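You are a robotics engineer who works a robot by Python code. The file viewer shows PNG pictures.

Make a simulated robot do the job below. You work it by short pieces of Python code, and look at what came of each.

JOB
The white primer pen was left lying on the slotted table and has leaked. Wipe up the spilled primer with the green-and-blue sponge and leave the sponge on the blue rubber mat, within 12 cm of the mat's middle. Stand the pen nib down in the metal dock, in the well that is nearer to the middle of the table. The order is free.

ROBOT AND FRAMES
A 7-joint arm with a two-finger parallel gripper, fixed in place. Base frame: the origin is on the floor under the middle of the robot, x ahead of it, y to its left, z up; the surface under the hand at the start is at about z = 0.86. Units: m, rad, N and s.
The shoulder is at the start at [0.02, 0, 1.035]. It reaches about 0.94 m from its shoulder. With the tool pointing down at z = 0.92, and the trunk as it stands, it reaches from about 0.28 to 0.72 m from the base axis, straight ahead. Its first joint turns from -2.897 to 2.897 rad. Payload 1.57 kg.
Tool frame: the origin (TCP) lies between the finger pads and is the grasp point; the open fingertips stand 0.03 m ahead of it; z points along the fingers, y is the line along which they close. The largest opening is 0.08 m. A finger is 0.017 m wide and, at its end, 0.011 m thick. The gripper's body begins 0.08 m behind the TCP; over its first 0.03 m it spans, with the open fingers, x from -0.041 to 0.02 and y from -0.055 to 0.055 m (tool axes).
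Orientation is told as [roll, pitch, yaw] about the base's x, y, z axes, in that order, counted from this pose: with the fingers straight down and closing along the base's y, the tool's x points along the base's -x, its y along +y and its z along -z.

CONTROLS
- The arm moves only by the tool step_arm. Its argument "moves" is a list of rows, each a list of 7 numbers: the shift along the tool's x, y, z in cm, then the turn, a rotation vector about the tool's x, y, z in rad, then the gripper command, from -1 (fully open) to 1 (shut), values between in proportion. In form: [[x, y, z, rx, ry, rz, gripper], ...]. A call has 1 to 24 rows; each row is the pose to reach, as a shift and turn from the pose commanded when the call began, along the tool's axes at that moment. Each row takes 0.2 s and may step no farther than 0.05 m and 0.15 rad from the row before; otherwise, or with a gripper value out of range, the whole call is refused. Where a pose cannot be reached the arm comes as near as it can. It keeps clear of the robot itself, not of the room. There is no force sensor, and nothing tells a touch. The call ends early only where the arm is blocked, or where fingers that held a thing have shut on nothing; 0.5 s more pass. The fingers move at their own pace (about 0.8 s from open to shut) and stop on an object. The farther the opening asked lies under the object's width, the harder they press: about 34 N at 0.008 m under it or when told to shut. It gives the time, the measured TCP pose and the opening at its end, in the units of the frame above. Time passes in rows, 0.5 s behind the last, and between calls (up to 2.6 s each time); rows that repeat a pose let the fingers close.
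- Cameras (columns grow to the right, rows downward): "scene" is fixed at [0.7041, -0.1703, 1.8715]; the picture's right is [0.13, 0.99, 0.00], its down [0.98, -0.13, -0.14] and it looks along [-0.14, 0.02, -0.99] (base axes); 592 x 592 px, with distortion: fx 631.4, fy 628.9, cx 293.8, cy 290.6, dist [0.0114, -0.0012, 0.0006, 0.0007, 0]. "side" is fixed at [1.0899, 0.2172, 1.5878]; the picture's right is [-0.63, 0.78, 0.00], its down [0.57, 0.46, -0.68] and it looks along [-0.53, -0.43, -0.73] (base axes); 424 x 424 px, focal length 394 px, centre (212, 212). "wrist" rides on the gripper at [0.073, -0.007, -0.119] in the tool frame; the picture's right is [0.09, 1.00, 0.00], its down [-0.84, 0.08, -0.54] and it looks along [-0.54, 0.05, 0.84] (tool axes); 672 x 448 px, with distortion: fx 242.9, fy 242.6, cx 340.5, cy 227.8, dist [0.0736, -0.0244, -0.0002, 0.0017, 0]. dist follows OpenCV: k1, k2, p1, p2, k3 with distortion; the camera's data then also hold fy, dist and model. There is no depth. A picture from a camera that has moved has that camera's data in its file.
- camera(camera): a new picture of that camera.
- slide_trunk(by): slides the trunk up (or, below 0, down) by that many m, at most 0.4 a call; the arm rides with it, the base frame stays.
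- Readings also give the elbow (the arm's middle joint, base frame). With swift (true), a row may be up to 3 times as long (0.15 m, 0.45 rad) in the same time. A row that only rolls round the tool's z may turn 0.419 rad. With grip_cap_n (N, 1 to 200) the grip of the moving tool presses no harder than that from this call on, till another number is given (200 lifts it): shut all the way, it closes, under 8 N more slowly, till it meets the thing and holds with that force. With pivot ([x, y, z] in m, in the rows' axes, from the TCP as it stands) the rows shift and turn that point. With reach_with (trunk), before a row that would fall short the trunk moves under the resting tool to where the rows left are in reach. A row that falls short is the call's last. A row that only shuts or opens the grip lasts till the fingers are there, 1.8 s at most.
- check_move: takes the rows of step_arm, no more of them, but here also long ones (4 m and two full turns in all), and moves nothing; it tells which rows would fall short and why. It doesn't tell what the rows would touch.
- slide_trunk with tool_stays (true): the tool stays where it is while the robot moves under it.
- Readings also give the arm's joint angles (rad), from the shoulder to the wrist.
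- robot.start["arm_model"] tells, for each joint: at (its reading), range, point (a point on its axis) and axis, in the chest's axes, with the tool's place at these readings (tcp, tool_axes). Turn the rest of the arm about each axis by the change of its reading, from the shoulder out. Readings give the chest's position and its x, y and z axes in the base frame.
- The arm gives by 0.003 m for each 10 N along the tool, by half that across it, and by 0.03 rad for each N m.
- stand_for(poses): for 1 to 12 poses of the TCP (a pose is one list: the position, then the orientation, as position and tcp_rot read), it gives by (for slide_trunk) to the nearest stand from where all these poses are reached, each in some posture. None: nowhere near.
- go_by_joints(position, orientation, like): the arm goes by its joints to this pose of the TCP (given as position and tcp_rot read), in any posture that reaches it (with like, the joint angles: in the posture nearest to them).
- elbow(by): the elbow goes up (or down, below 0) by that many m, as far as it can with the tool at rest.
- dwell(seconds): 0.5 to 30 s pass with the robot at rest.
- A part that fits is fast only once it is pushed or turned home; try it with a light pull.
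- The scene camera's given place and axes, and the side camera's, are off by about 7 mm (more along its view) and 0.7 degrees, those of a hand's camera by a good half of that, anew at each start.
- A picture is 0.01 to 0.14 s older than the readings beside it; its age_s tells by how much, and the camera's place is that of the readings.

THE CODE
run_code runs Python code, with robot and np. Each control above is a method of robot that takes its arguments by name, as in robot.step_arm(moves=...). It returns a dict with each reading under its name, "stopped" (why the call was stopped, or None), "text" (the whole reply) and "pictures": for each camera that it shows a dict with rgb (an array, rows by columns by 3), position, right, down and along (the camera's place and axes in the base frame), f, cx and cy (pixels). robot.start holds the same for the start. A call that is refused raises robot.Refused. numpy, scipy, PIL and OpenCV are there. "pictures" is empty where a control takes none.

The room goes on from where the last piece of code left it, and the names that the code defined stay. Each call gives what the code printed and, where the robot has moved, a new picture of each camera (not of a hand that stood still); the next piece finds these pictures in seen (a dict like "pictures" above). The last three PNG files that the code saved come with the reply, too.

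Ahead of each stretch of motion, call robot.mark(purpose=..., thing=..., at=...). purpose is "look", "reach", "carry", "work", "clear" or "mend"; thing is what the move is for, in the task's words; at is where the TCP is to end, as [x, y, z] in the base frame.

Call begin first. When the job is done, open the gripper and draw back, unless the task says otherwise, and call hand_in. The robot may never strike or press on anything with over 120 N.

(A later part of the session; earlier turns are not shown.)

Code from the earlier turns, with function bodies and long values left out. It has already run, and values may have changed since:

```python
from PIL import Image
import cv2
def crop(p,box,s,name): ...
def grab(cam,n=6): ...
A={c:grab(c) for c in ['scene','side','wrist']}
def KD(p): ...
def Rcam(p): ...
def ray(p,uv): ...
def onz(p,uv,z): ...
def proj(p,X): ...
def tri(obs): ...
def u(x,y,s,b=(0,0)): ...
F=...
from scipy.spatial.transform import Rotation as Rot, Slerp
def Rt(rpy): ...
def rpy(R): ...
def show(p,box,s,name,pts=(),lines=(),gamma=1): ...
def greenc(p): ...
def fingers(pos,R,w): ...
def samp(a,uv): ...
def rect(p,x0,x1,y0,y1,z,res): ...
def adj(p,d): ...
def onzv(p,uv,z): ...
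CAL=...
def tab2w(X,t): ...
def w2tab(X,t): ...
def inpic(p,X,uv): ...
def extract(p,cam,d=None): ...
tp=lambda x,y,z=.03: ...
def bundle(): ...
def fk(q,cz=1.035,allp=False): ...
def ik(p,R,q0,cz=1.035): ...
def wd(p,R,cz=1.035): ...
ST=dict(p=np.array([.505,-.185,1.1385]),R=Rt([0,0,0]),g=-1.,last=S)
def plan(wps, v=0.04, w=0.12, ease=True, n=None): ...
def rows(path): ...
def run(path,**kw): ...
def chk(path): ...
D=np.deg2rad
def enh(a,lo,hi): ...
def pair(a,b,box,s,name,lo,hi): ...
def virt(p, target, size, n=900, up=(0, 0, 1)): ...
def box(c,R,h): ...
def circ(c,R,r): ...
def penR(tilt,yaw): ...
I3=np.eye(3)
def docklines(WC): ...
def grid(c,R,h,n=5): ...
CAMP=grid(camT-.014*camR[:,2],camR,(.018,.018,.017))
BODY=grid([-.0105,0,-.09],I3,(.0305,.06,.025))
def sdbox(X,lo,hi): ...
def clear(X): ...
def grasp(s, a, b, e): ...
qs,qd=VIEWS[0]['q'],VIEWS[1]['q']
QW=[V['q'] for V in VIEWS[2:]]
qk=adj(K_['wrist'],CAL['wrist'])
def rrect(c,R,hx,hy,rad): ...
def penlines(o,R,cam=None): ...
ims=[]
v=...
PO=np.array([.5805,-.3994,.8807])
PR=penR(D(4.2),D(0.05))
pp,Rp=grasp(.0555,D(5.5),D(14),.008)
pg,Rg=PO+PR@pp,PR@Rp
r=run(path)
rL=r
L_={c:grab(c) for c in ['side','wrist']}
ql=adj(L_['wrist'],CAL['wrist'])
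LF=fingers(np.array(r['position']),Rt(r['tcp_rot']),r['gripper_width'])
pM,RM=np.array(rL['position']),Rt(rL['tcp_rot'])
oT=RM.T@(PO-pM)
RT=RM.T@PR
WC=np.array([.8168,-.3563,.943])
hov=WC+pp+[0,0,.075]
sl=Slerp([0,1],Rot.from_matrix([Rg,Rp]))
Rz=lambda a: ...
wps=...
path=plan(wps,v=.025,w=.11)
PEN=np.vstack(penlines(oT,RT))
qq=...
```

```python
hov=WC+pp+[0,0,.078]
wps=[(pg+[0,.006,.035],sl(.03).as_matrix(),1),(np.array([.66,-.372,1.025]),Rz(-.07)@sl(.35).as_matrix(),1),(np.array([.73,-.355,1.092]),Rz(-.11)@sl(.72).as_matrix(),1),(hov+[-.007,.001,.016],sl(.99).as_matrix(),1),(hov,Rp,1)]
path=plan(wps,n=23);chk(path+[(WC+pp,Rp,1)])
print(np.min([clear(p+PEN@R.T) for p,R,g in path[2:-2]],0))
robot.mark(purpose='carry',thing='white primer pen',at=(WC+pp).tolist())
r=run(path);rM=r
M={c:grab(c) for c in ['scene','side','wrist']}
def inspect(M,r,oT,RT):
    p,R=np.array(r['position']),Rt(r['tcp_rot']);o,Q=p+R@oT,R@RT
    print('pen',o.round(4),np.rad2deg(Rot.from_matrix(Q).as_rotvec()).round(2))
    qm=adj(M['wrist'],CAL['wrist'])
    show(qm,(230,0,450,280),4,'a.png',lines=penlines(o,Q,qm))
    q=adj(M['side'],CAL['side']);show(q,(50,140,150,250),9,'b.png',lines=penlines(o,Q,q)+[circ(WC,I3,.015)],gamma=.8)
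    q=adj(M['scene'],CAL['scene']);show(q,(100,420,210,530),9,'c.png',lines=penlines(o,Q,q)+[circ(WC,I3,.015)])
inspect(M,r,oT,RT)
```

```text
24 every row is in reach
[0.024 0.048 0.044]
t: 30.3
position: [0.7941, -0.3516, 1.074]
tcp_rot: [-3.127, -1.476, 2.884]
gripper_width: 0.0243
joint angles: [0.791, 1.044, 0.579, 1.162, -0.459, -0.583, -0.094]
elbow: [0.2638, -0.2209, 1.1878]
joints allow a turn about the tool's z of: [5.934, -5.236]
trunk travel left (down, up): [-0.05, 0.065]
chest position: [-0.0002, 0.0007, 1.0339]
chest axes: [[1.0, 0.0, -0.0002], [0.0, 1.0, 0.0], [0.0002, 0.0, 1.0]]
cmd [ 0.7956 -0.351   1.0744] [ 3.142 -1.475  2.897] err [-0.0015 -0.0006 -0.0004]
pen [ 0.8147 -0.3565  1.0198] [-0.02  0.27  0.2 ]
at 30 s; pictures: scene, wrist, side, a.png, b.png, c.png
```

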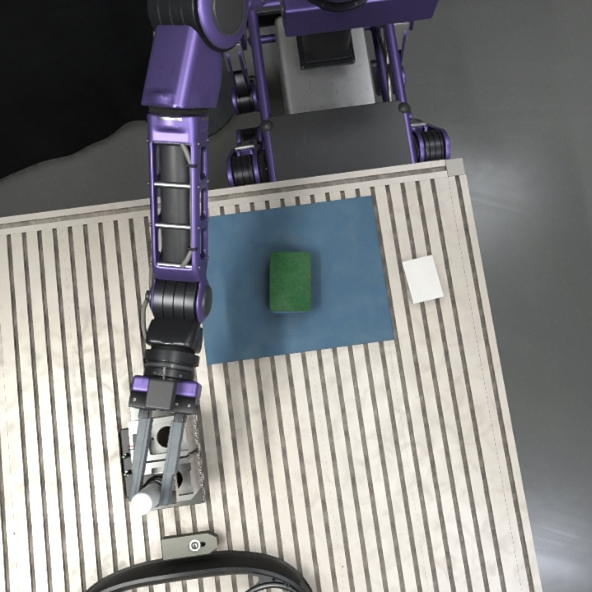

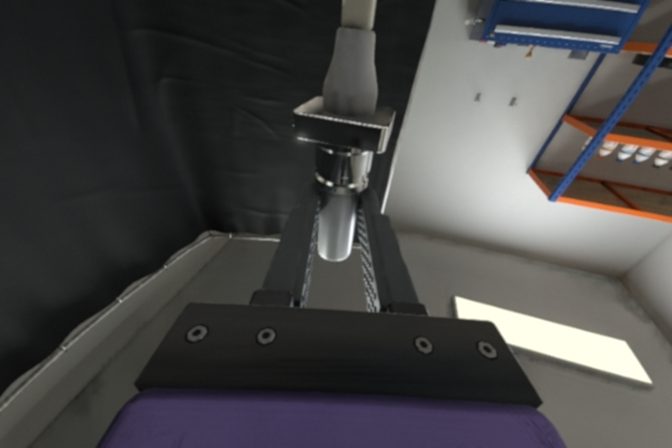

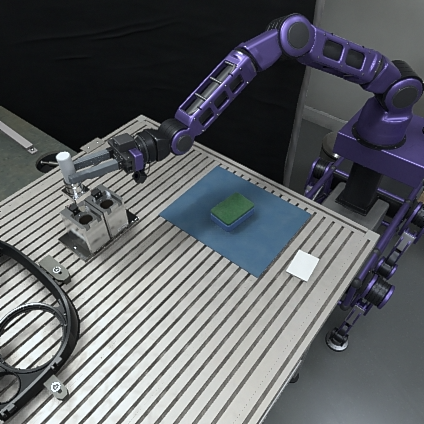

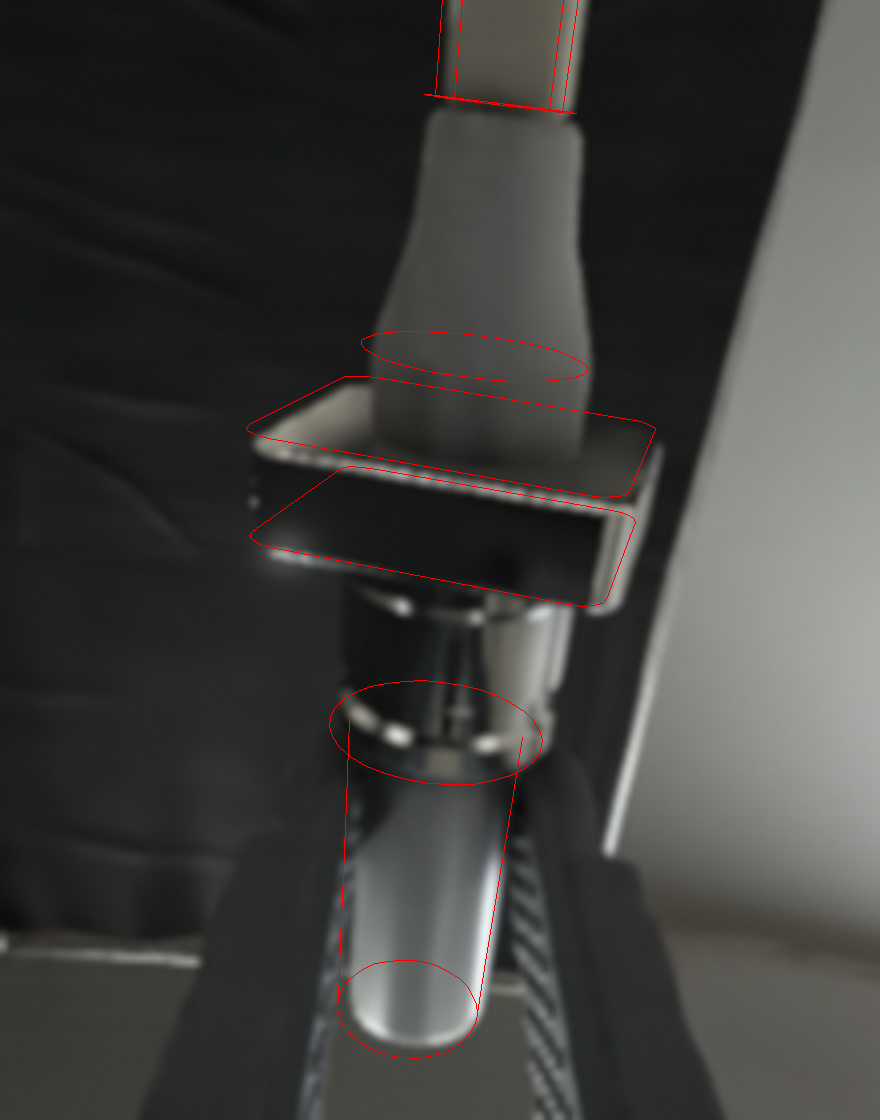

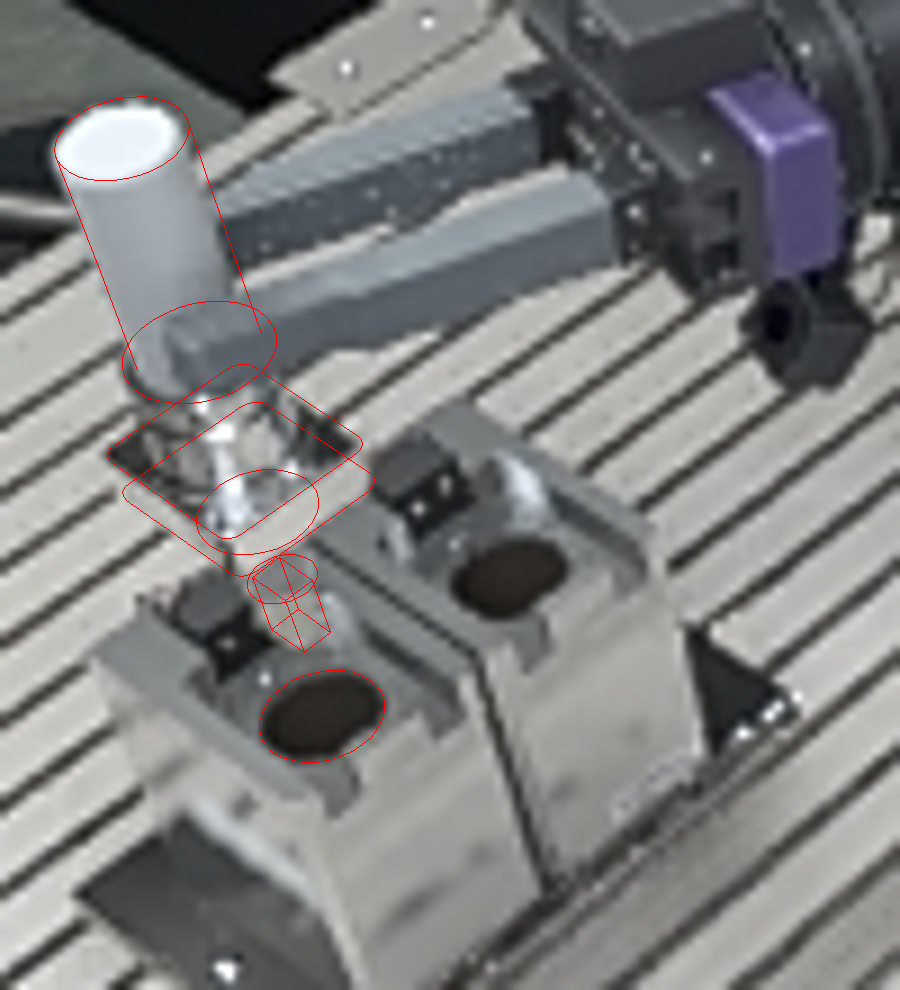

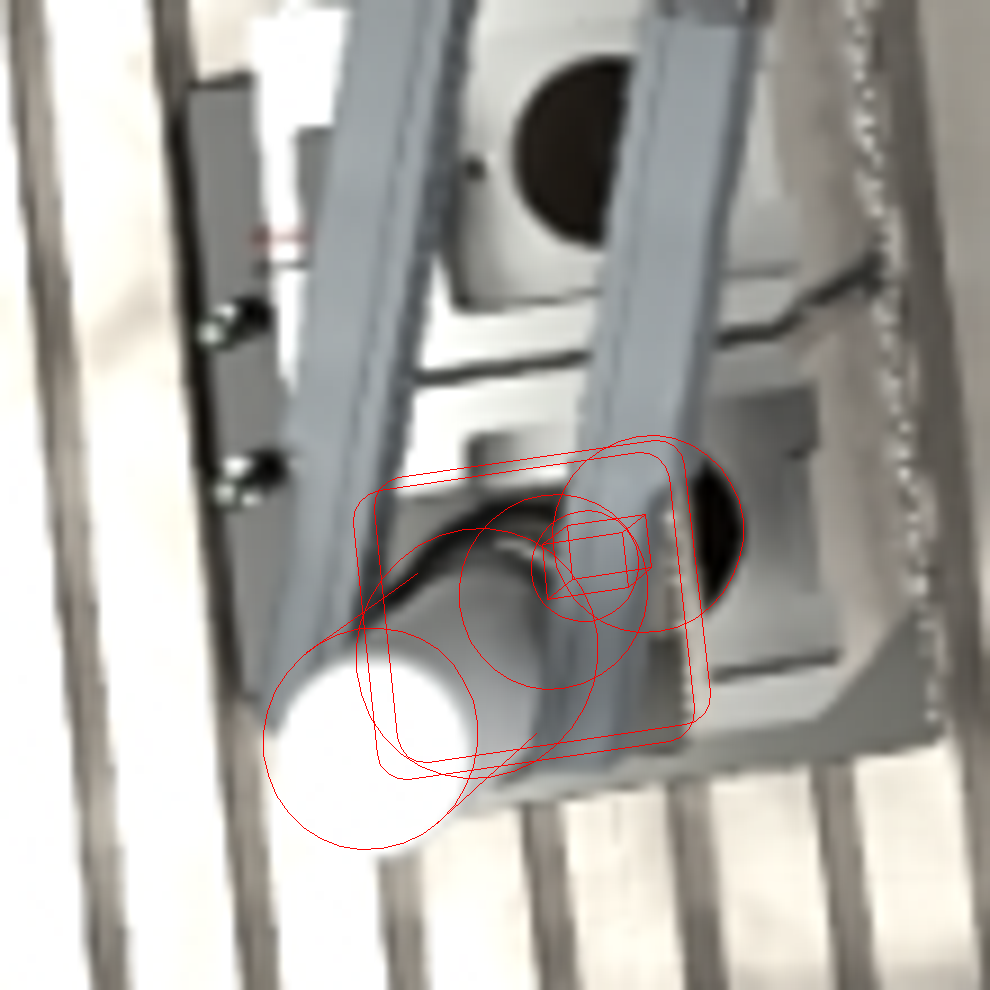

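```python
def blob(p,X,rad,fn):
    c=proj(p,X)[0];x0,y0=int(c[0])-rad,int(c[1])-rad
    a=cv2.resize(p['rgb'][y0:y0+2*rad,x0:x0+2*rad].astype(np.float32),None,fx=8,fy=8,interpolation=cv2.INTER_CUBIC)
    m=cv2.morphologyEx(fn(a).astype(np.uint8),cv2.MORPH_OPEN,cv2.getStructuringElement(cv2.MORPH_ELLIPSE,(25,25)))
    n,lab=cv2.connectedComponents(m);yy,xx=np.nonzero(lab==lab[8*rad,8*rad])
    return np.array([x0+(xx.mean()+.5)/8-.5,y0+(yy.mean()+.5)/8-.5]),len(xx)/64
for X in (WC,WC-[.06,0,0]):
    a=blob(qs,X,16,lambda a:a.mean(2)<110);b=blob(qd,X,10,lambda a:a.mean(2)<68);print(a,b,tri([(qs,a[0]),(qd,b[0])]))
ms,md=adj(M['scene'],CAL['scene']),adj(M['side'],CAL['side'])
p,R=np.array(rM['position']),Rt(rM['tcp_rot']);o,Q=p+R@oT,R@RT;bt=o+.102*Q[:,2]
b=blob(md,bt,10,lambda a:a[...,2]>215);print(b,proj(md,bt),bt)
print(tri([(md,b[0]),(ms,u(371,756,9,(100,420)))]))
Image.fromarray(np.hstack([rect(ms,.777,.857,-.3964,-.3164,1.032,.000125),rect(qs,.777,.857,-.3964,-.3164,.957,.000125)])).save('a.png')
Image.fromarray(np.hstack([rect(md,.777,.857,-.3964,-.3164,1.032,.000125),rect(qd,.777,.857,-.3964,-.3164,.957,.000125)])).save('b.png')
crop(enh(M['scene']['rgb'],150,255),(120,465,190,525),12,'c.png')
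```

```text
(array([171.45655665, 479.31535634]), 362.40625) (array([ 85.06968678, 218.99970215]), 101.640625) (array([ 0.81734499, -0.35629149,  0.94361992]), [0.0001, 0.0001])
(array([167.01142234, 436.44072854]), 350.875) (array([106.00468966, 203.65277057]), 90.375) (array([ 0.75749898, -0.35625076,  0.94324522]), [0.0001, 0.0001])
(array([ 62.39079461, 155.66486145]), 82.046875) [[ 63.07952996 154.8689662 ]] [ 0.81516252 -0.35646184  1.1217781 ]
(array([ 0.81715846, -0.35664961,  1.12108832]), [0.0003, 0.0003])
at 30 s; pictures: a.png, b.png, c.png
```

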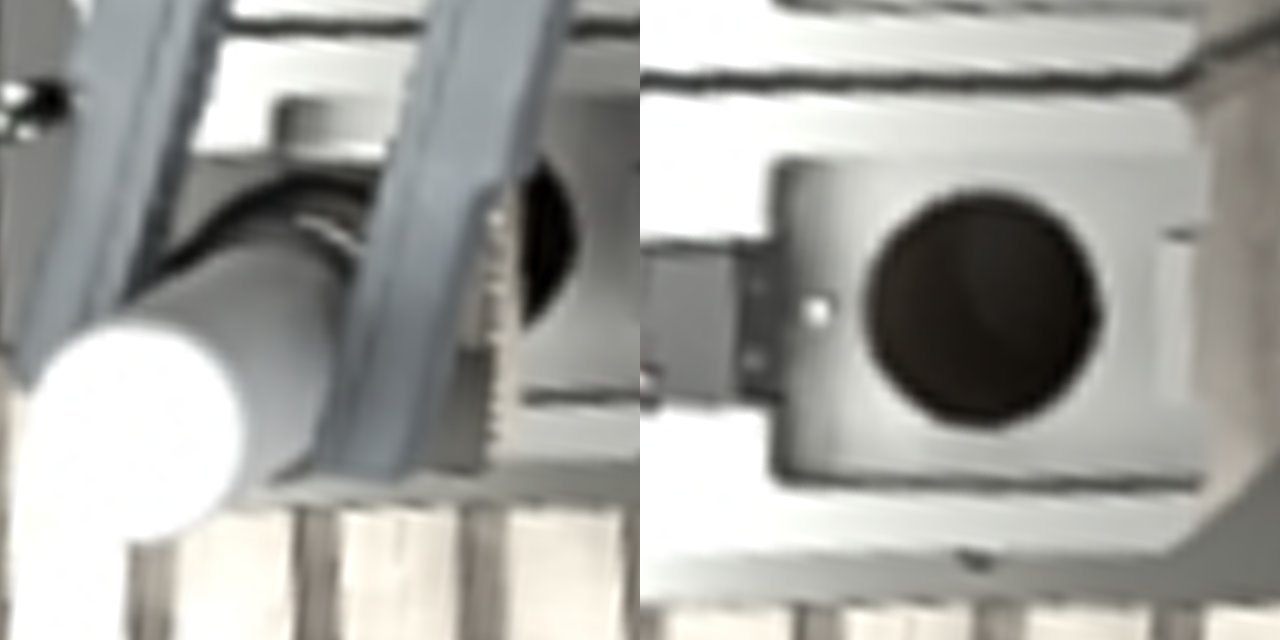

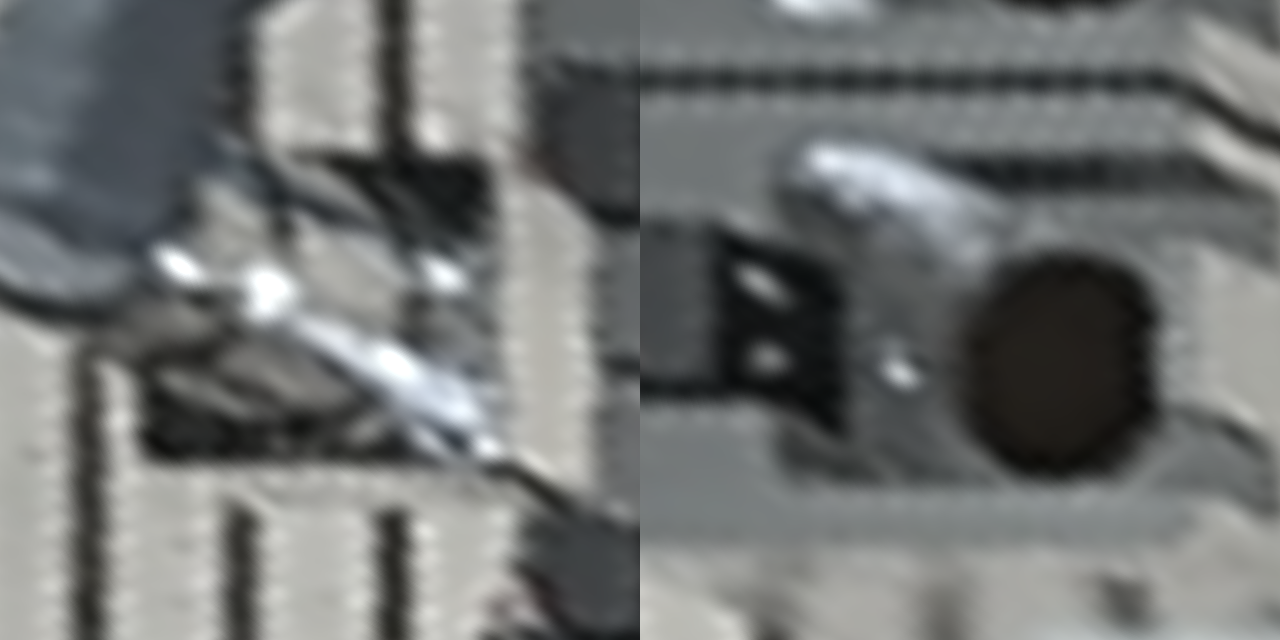

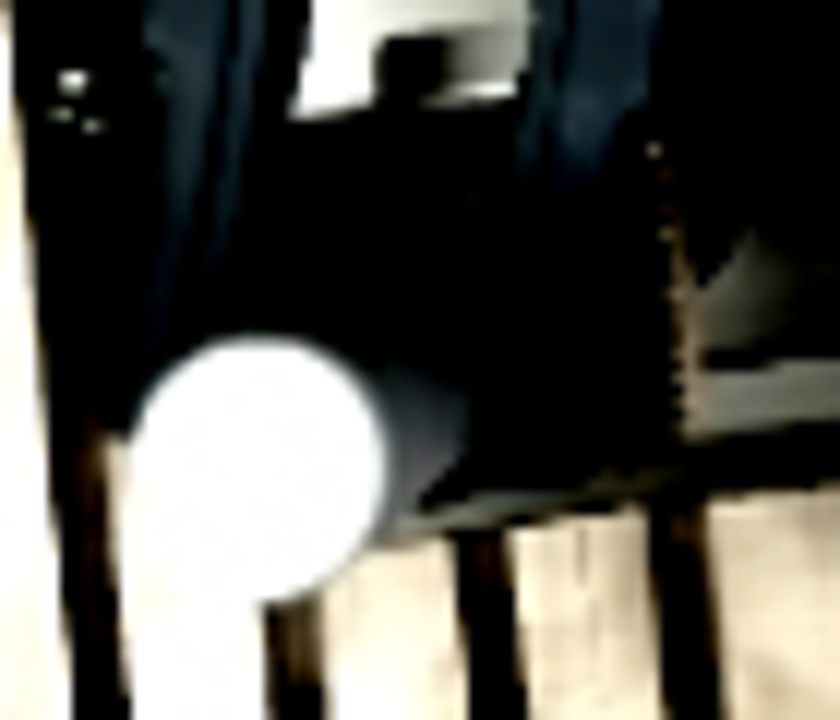

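```python
p1=hov+[.0008,.0003,-.057]
r=run(plan([(p1,Rp,1)],n=6));rN=r
N={c:grab(c) for c in ['scene','side','wrist']}
def cmp(N,r):
    p,R=np.array(r['position']),Rt(r['tcp_rot']);o,Q=p+R@oT,R@RT;print('pen',o.round(4),np.rad2deg(Rot.from_matrix(Q).as_rotvec()).round(2))
    ms,md=adj(N['scene'],CAL['scene']),adj(N['side'],CAL['side'])
    b=(.777,.857,-.3964,-.3164)
    Image.fromarray(np.hstack([rect(ms,*b,o[2]+.0115,.000125),rect(qs,*b,.957,.000125)])).save('a.png')
    Image.fromarray(np.hstack([rect(md,*b,o[2]+.0115,.000125),rect(qd,*b,.957,.000125)])).save('b.png')
    show(md,(50,150,190,260),8,'c.png',gamma=.8)
    bt=o+.102*Q[:,2];bb=blob(md,bt,10,lambda a:a[...,2]>215);print('butt',bt.round(4),onz(md,bb[0],bt[2]-.0007).round(4),bb)
cmp(N,r)
```

```text
t: 32.0
position: [0.7969, -0.3501, 1.0175]
tcp_rot: [-3.121, -1.476, 2.878]
gripper_width: 0.0243
joint angles: [0.777, 1.134, 0.555, 1.157, -0.478, -0.665, -0.105]
elbow: [0.276, -0.2226, 1.1583]
joints allow a turn about the tool's z of: [5.76, -5.061]
trunk travel left (down, up): [-0.05, 0.065]
chest position: [-0.0003, 0.0007, 1.0339]
chest axes: [[1.0, 0.0, -0.0001], [0.0, 1.0, 0.0], [0.0001, 0.0, 1.0]]
cmd [ 0.7964 -0.3507  1.0174] [ 3.142 -1.475  2.897] err [0.0005 0.0006 0.0001]
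pen [ 0.8175 -0.355   0.9633] [-0.05  0.28  0.2 ]
butt [ 0.818  -0.3549  1.0653] [ 0.8177 -0.3554  1.0646] (array([ 70.52574423, 178.51678311]), 77.15625)
at 32 s; pictures: scene, wrist, side, a.png, b.png, c.png
```

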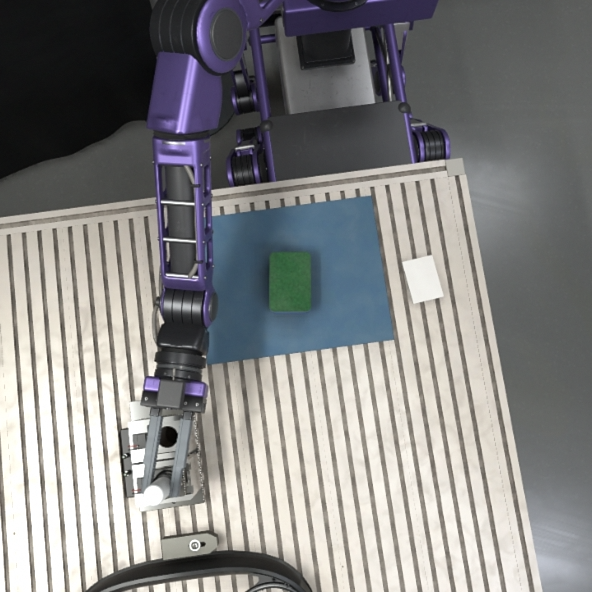

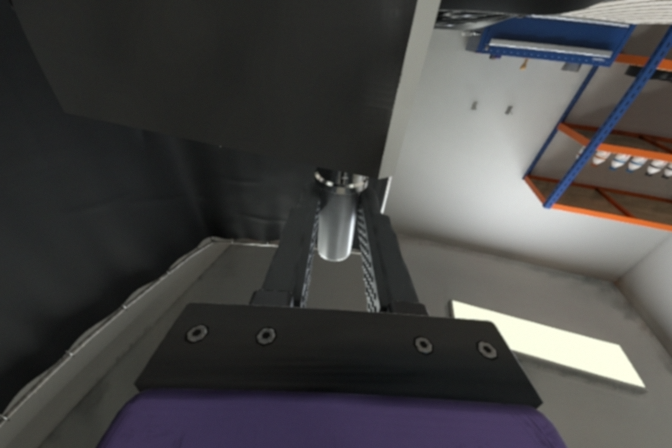

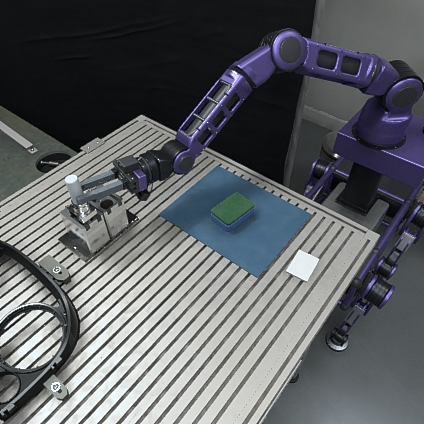

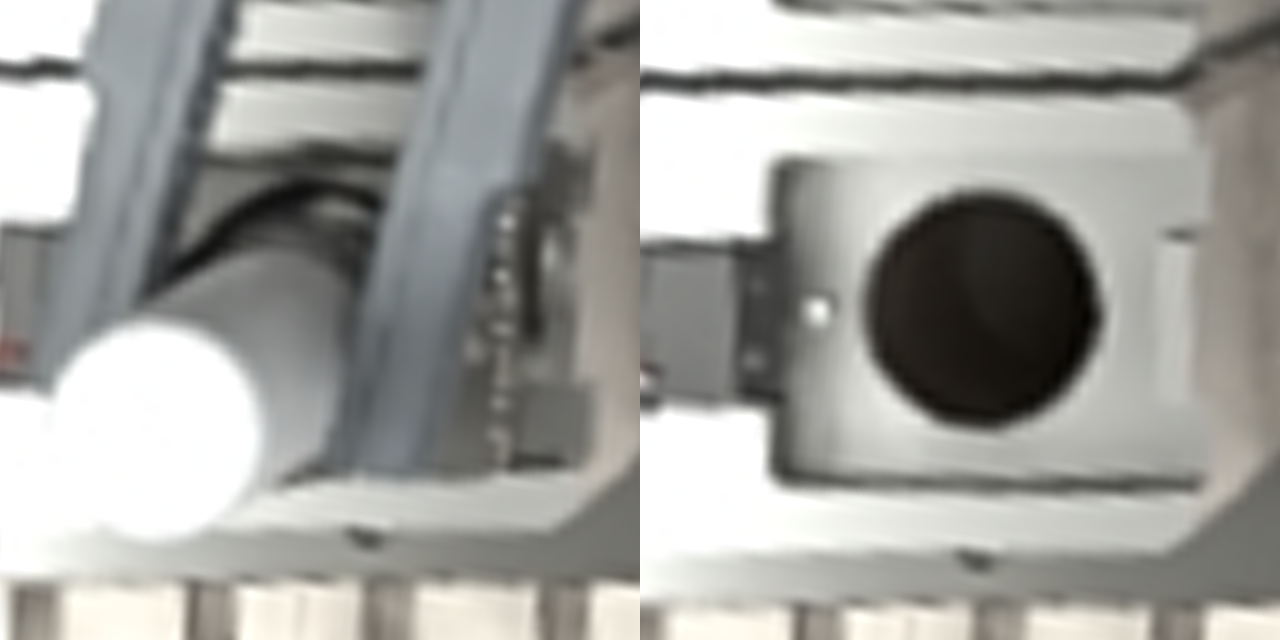

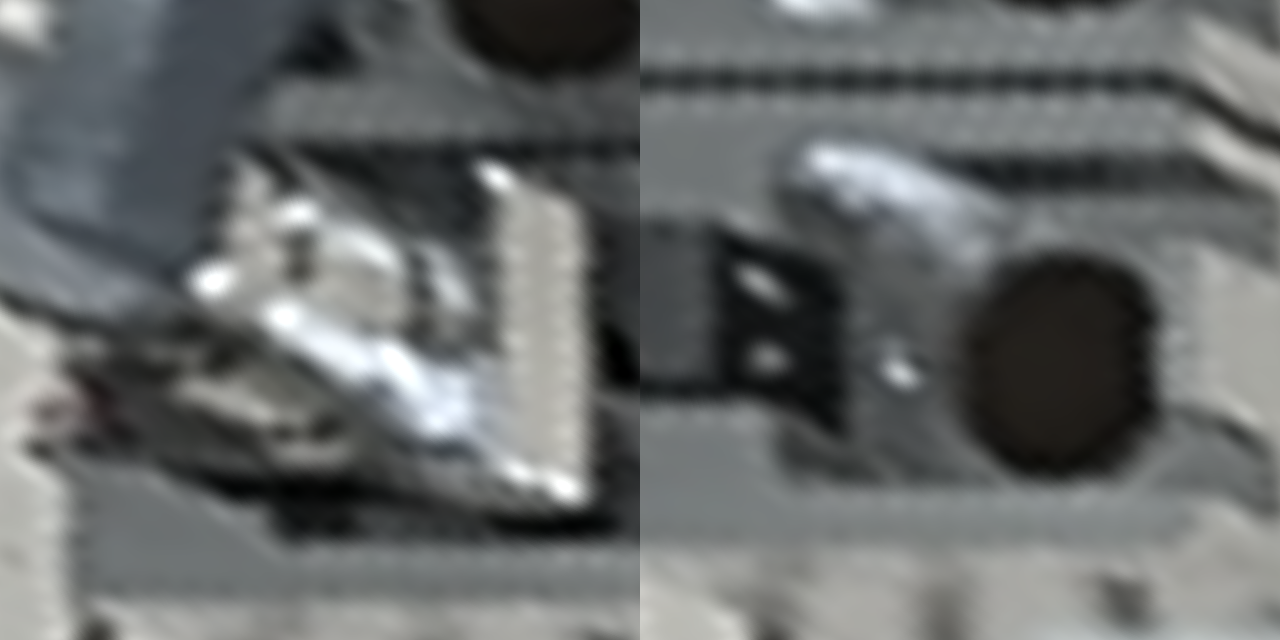

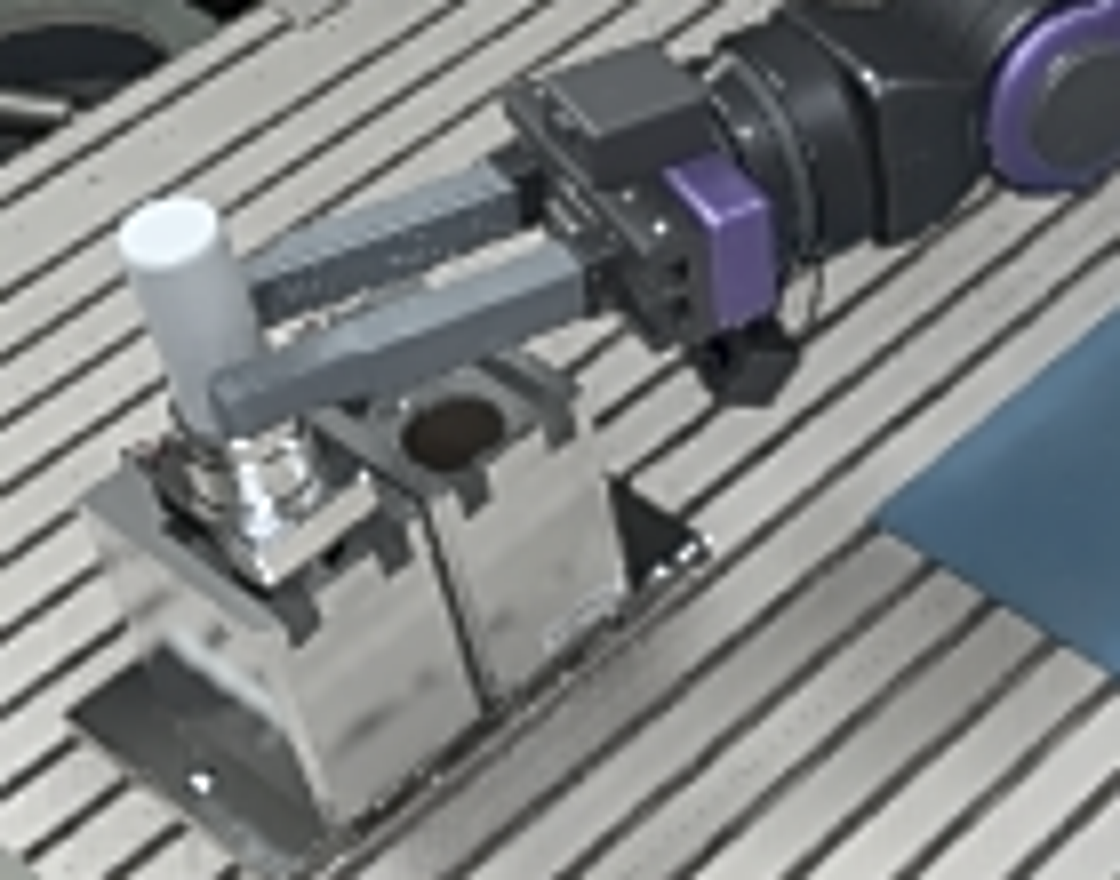

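```python
p2=p1+[.0003,-.0006,-.011]
r=run([(p1+[.0003,-.0006,-.004],Rp,1),(p1+[.0003,-.0006,-.008],Rp,1),(p2,Rp,1)])
if r['position'][2]-p2[2]<.0012 and not r['stopped']:
    p3=p2+[0,0,-.010]
    r=run([(p2+[0,0,-.004],Rp,1),(p2+[0,0,-.008],Rp,1),(p3,Rp,1)])
O={c:grab(c) for c in ['scene','side','wrist']};rO=r;cmp(O,r)
pair(N['wrist']['rgb'],O['wrist']['rgb'],(280,160,400,300),5,'b.png',0,180)
```

```text
t: 33.0
position: [0.7963, -0.352, 1.0058]
tcp_rot: [-3.124, -1.476, 2.878]
gripper_width: 0.0243
joint angles: [0.773, 1.157, 0.55, 1.148, -0.487, -0.677, -0.103]
elbow: [0.279, -0.2254, 1.1507]
joints allow a turn about the tool's z of: [5.585, -5.061]
trunk travel left (down, up): [-0.05, 0.065]
chest position: [-0.0003, 0.0006, 1.0339]
chest axes: [[1.0, 0.0, -0.0001], [0.0, 1.0, 0.0001], [0.0001, -0.0001, 1.0]]
cmd [ 0.7967 -0.3513  1.0064] [ 3.142 -1.475  2.897] err [-0.0004 -0.0007 -0.0006]
t: 34.1
position: [0.7959, -0.3515, 0.9977]
tcp_rot: [-3.118, -1.472, 2.874]
gripper_width: 0.0243
joint angles: [0.77, 1.173, 0.545, 1.143, -0.489, -0.693, -0.105]
elbow: [0.2809, -0.2259, 1.1455]
joints allow a turn about the tool's z of: [5.585, -4.887]
trunk travel left (down, up): [-0.05, 0.065]
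chest position: [-0.0005, 0.0007, 1.034]
chest axes: [[1.0, 0.0, 0.0001], [0.0, 1.0, 0.0], [-0.0001, 0.0, 1.0]]
cmd [ 0.7967 -0.3513  0.9964] [ 3.142 -1.475  2.897] err [-0.0008 -0.0002  0.0013]
pen [ 0.8167 -0.3565  0.9436] [-0.13  0.06  0.14]
butt [ 0.8168 -0.3563  1.0456] [ 0.818  -0.3556  1.0449] (array([ 72.94927703, 185.81773707]), 76.453125)
at 34 s; pictures: scene, wrist, side, a.png, c.png, b.png
```

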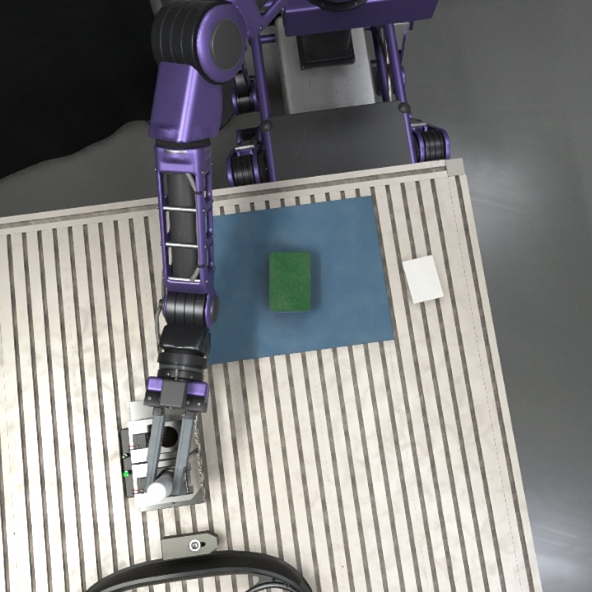

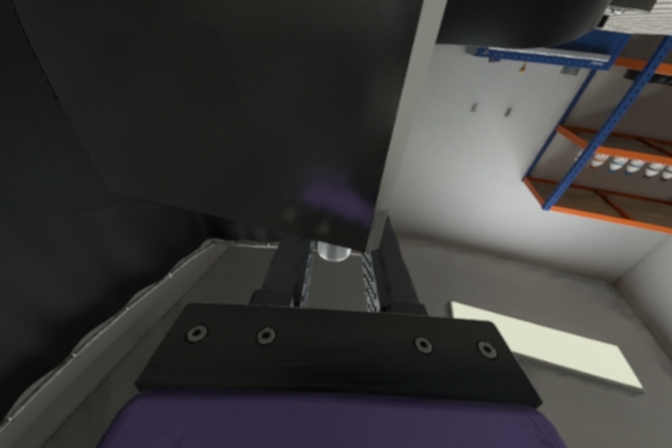

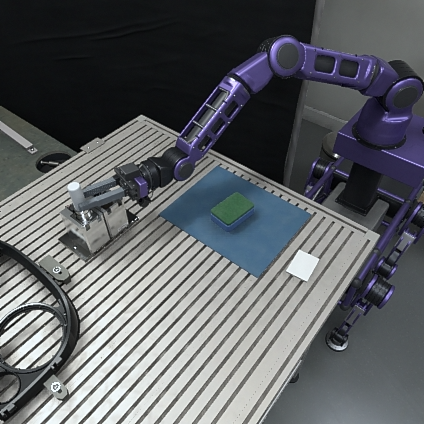

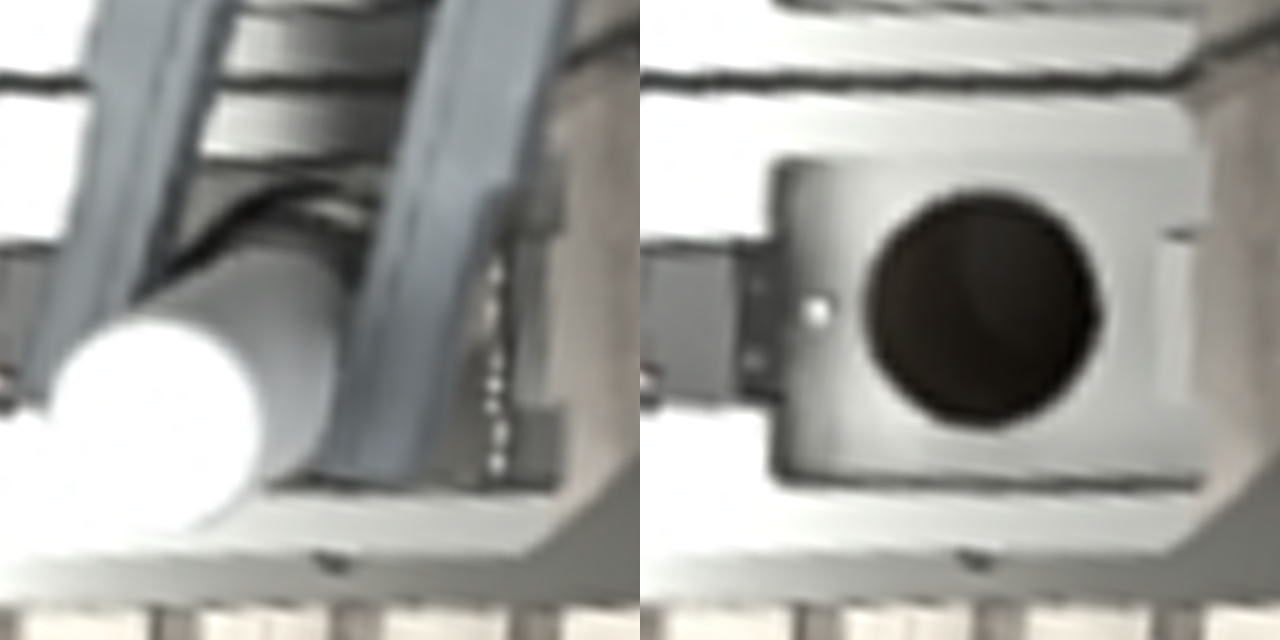

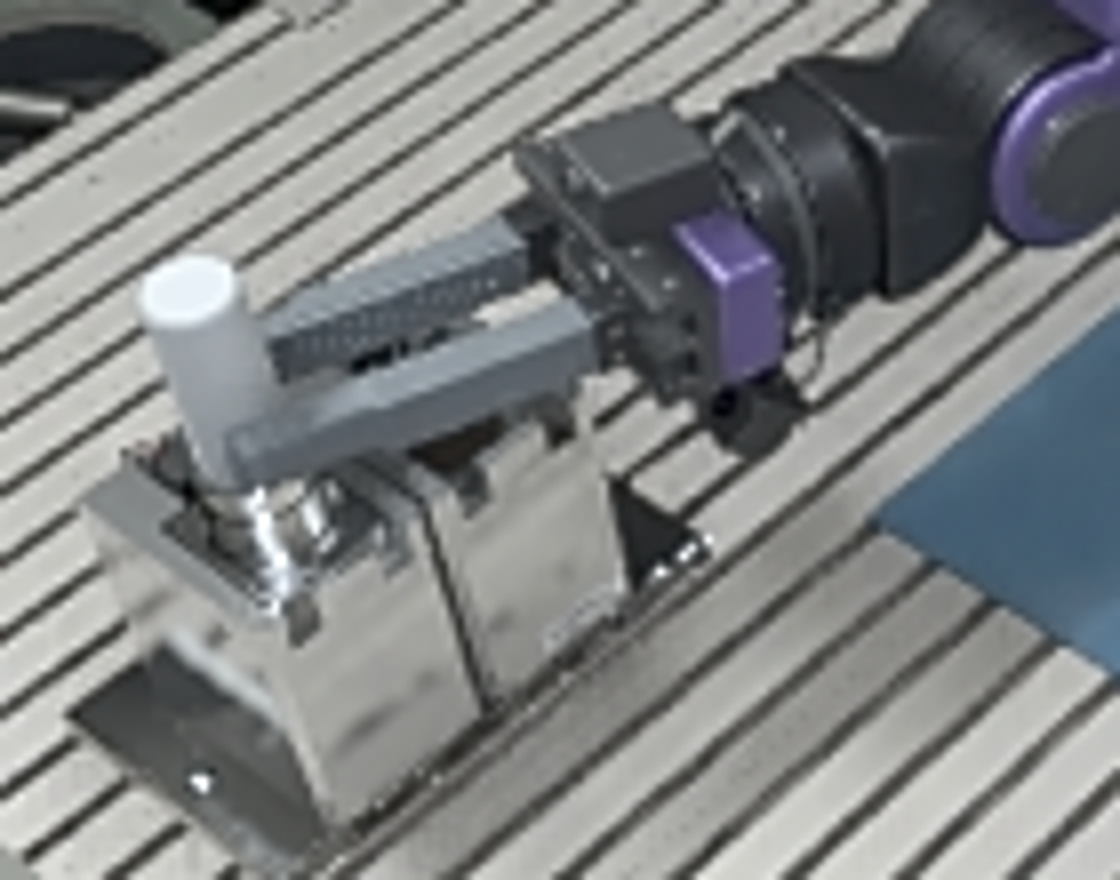

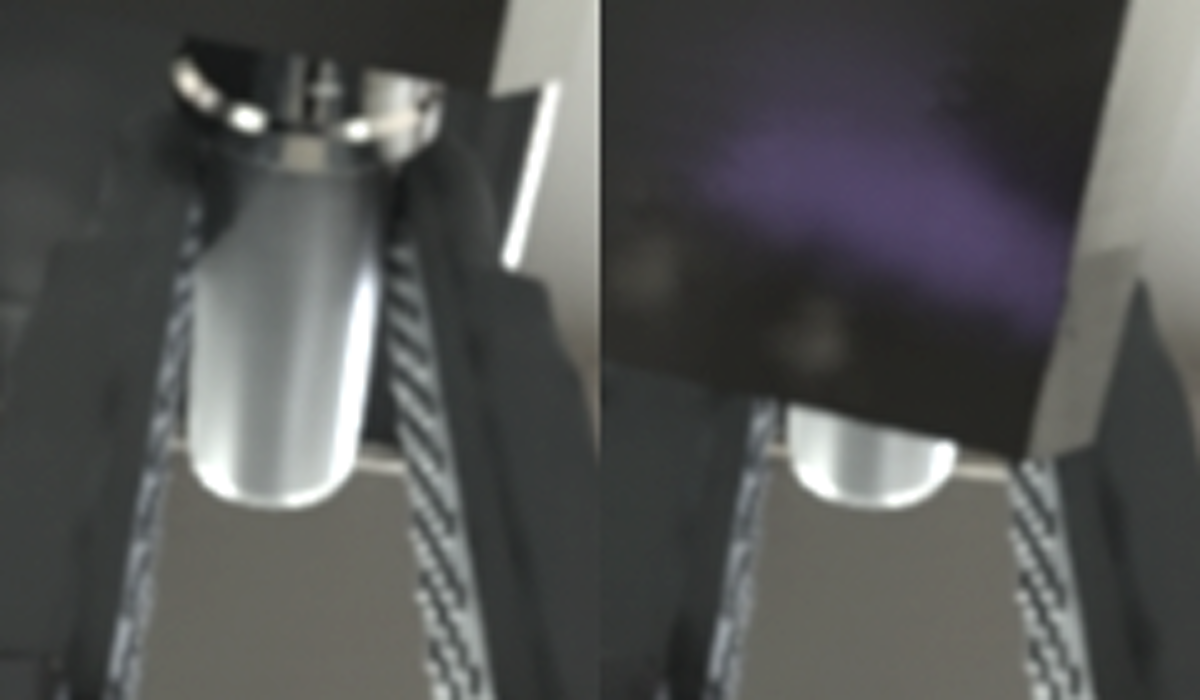

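```python
pc=ST['p'].copy();bk=np.array([-np.cos(D(14)),np.sin(D(14)),0])
pe=pc+.11*bk+[0,0,.09]
robot.mark(purpose='clear',thing='white primer pen',at=pe.tolist())
ST['g']=-.4
path=[(pc,Rp,-.4)]+plan([(pc+.035*bk+[0,0,.015],Rp,-1),(pe,sl(.88).as_matrix(),-1)],v=.03)
chk(path);r=run(path)
Z={c:grab(c) for c in ['scene','side','wrist']}
zs,zd,zw=[adj(Z[c],CAL[c]) for c in ('scene','side','wrist')]
o=np.array([.8173,-.3563,.9433])
show(zd,(45,160,150,265),8,'a.png',lines=penlines(o,I3,zd)[-6:-4]+penlines(o,I3,zd)[-2:])
pair(A['scene']['rgb'],Z['scene']['rgb'],(100,180,500,570),2,'b.png',0,255)
pair(A['scene']['rgb'],Z['scene']['rgb'],(260,340,420,470),4,'c.png',170,255)
X=onzv(zd,greenc(zd),.892)[:,:2];print('sponge',cv2.minAreaRect((X*1000).astype(np.float32)))
```

```text
9 every row is in reach
t: 36.7
position: [0.6897, -0.3255, 1.0864]
tcp_rot: [-0.416, -1.462, 0.173]
gripper_width: 0.0796
joint angles: [0.953, 0.693, 0.581, 1.66, -0.372, -0.546, -0.11]
elbow: [0.1806, -0.1922, 1.2945]
joints allow a turn about the tool's z of: [5.76, -5.236]
trunk travel left (down, up): [-0.05, 0.065]
chest position: [0.0006, -0.0002, 1.0348]
chest axes: [[1.0, 0.0, 0.0], [0.0, 1.0, 0.0], [0.0, 0.0, 1.0]]
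cmd [ 0.6899 -0.3247  1.0864] [-0.462 -1.464  0.22 ] err [-0.0002 -0.0008  0.    ]
sponge ((549.3994140625, -151.45477294921875), (58.6957893371582, 89.32176971435547), 82.41986846923828)
at 37 s; pictures: scene, wrist, side, a.png, b.png, c.png
```

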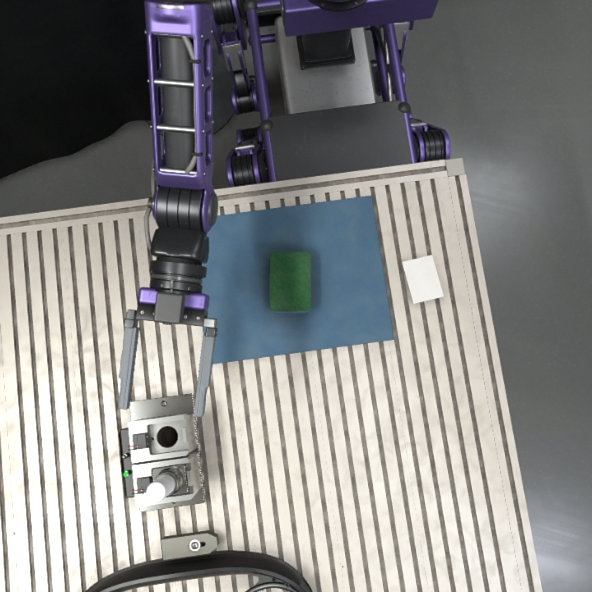

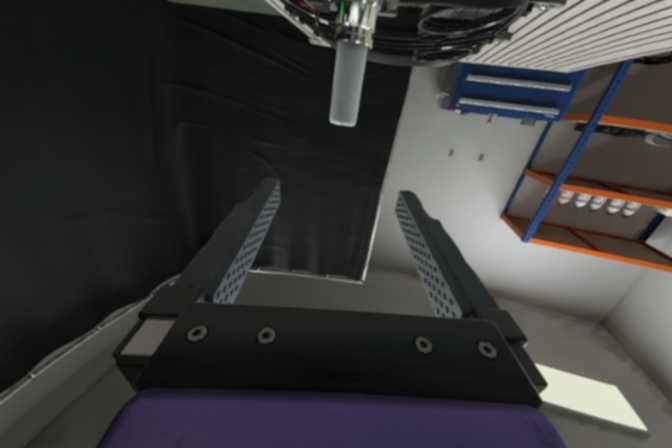

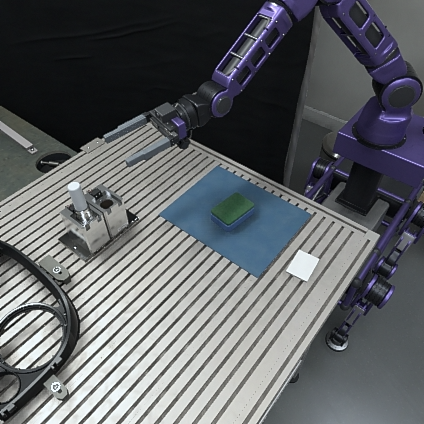

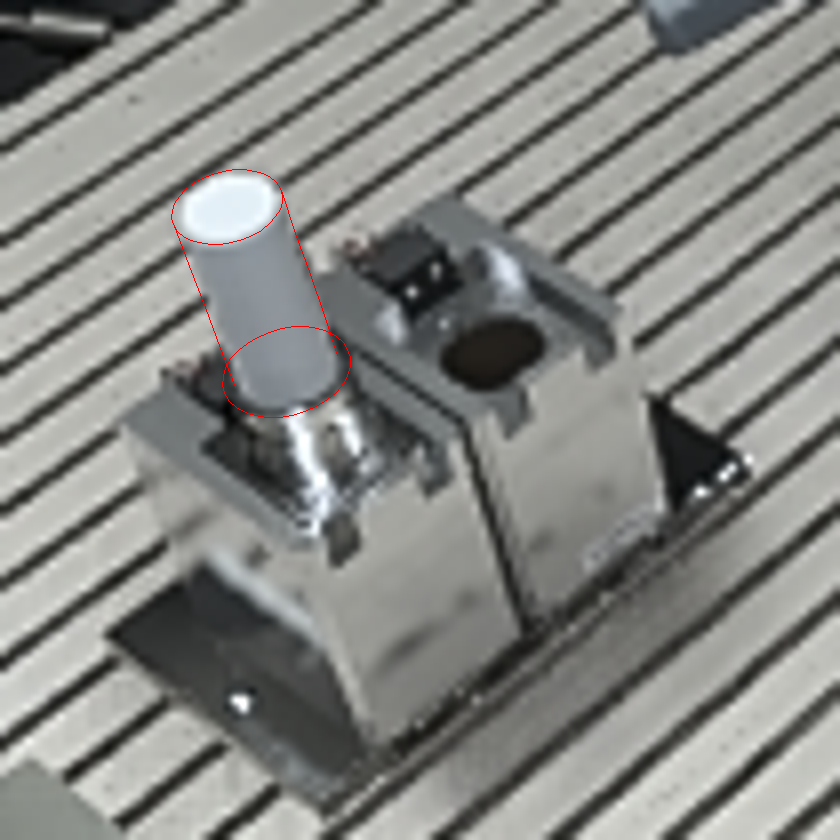

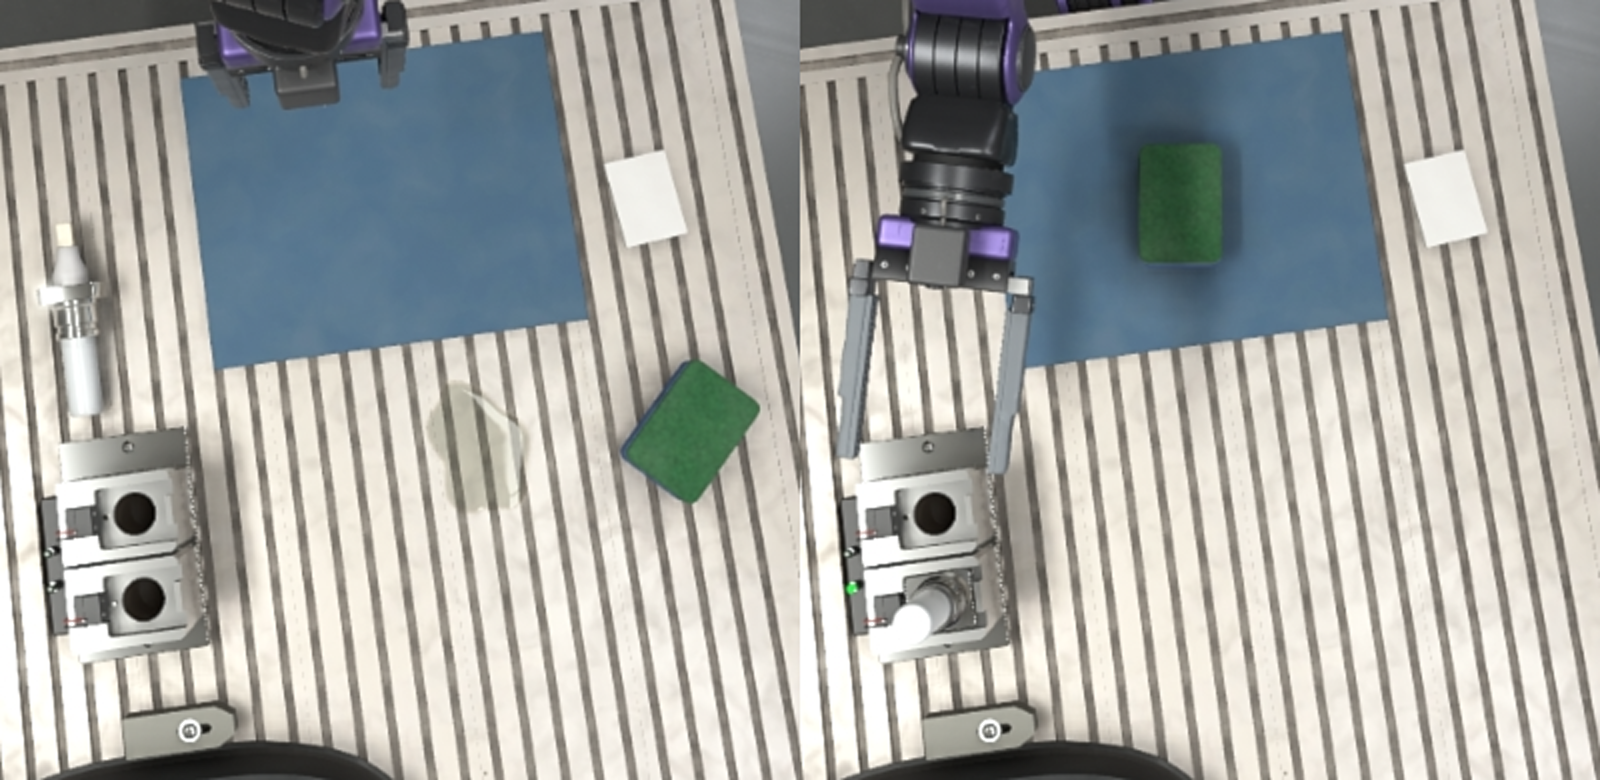

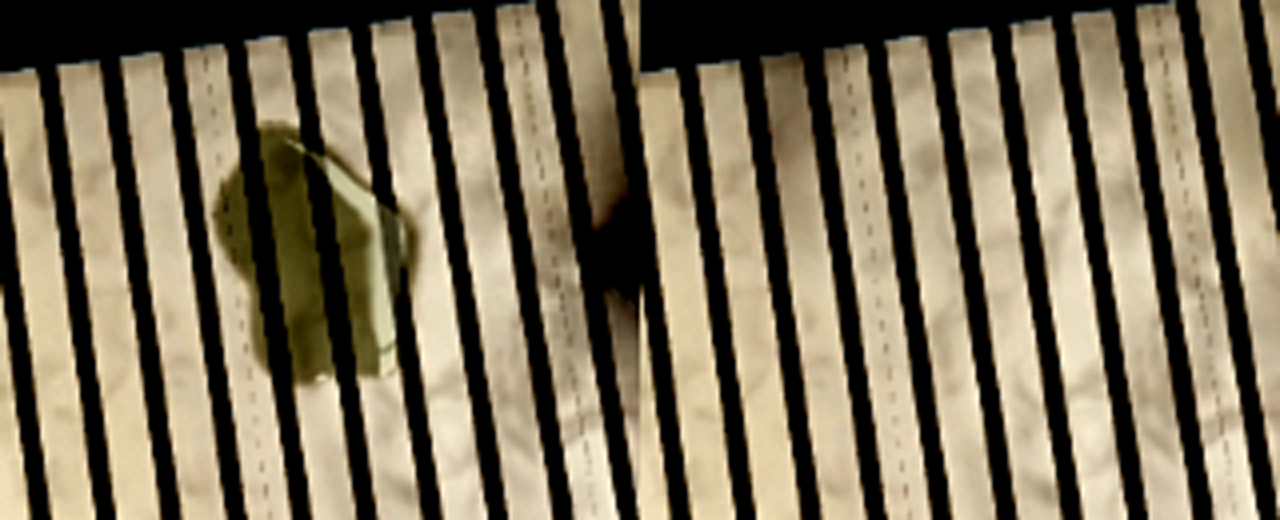

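Request:
hand_in()

```text
Handed in.
```

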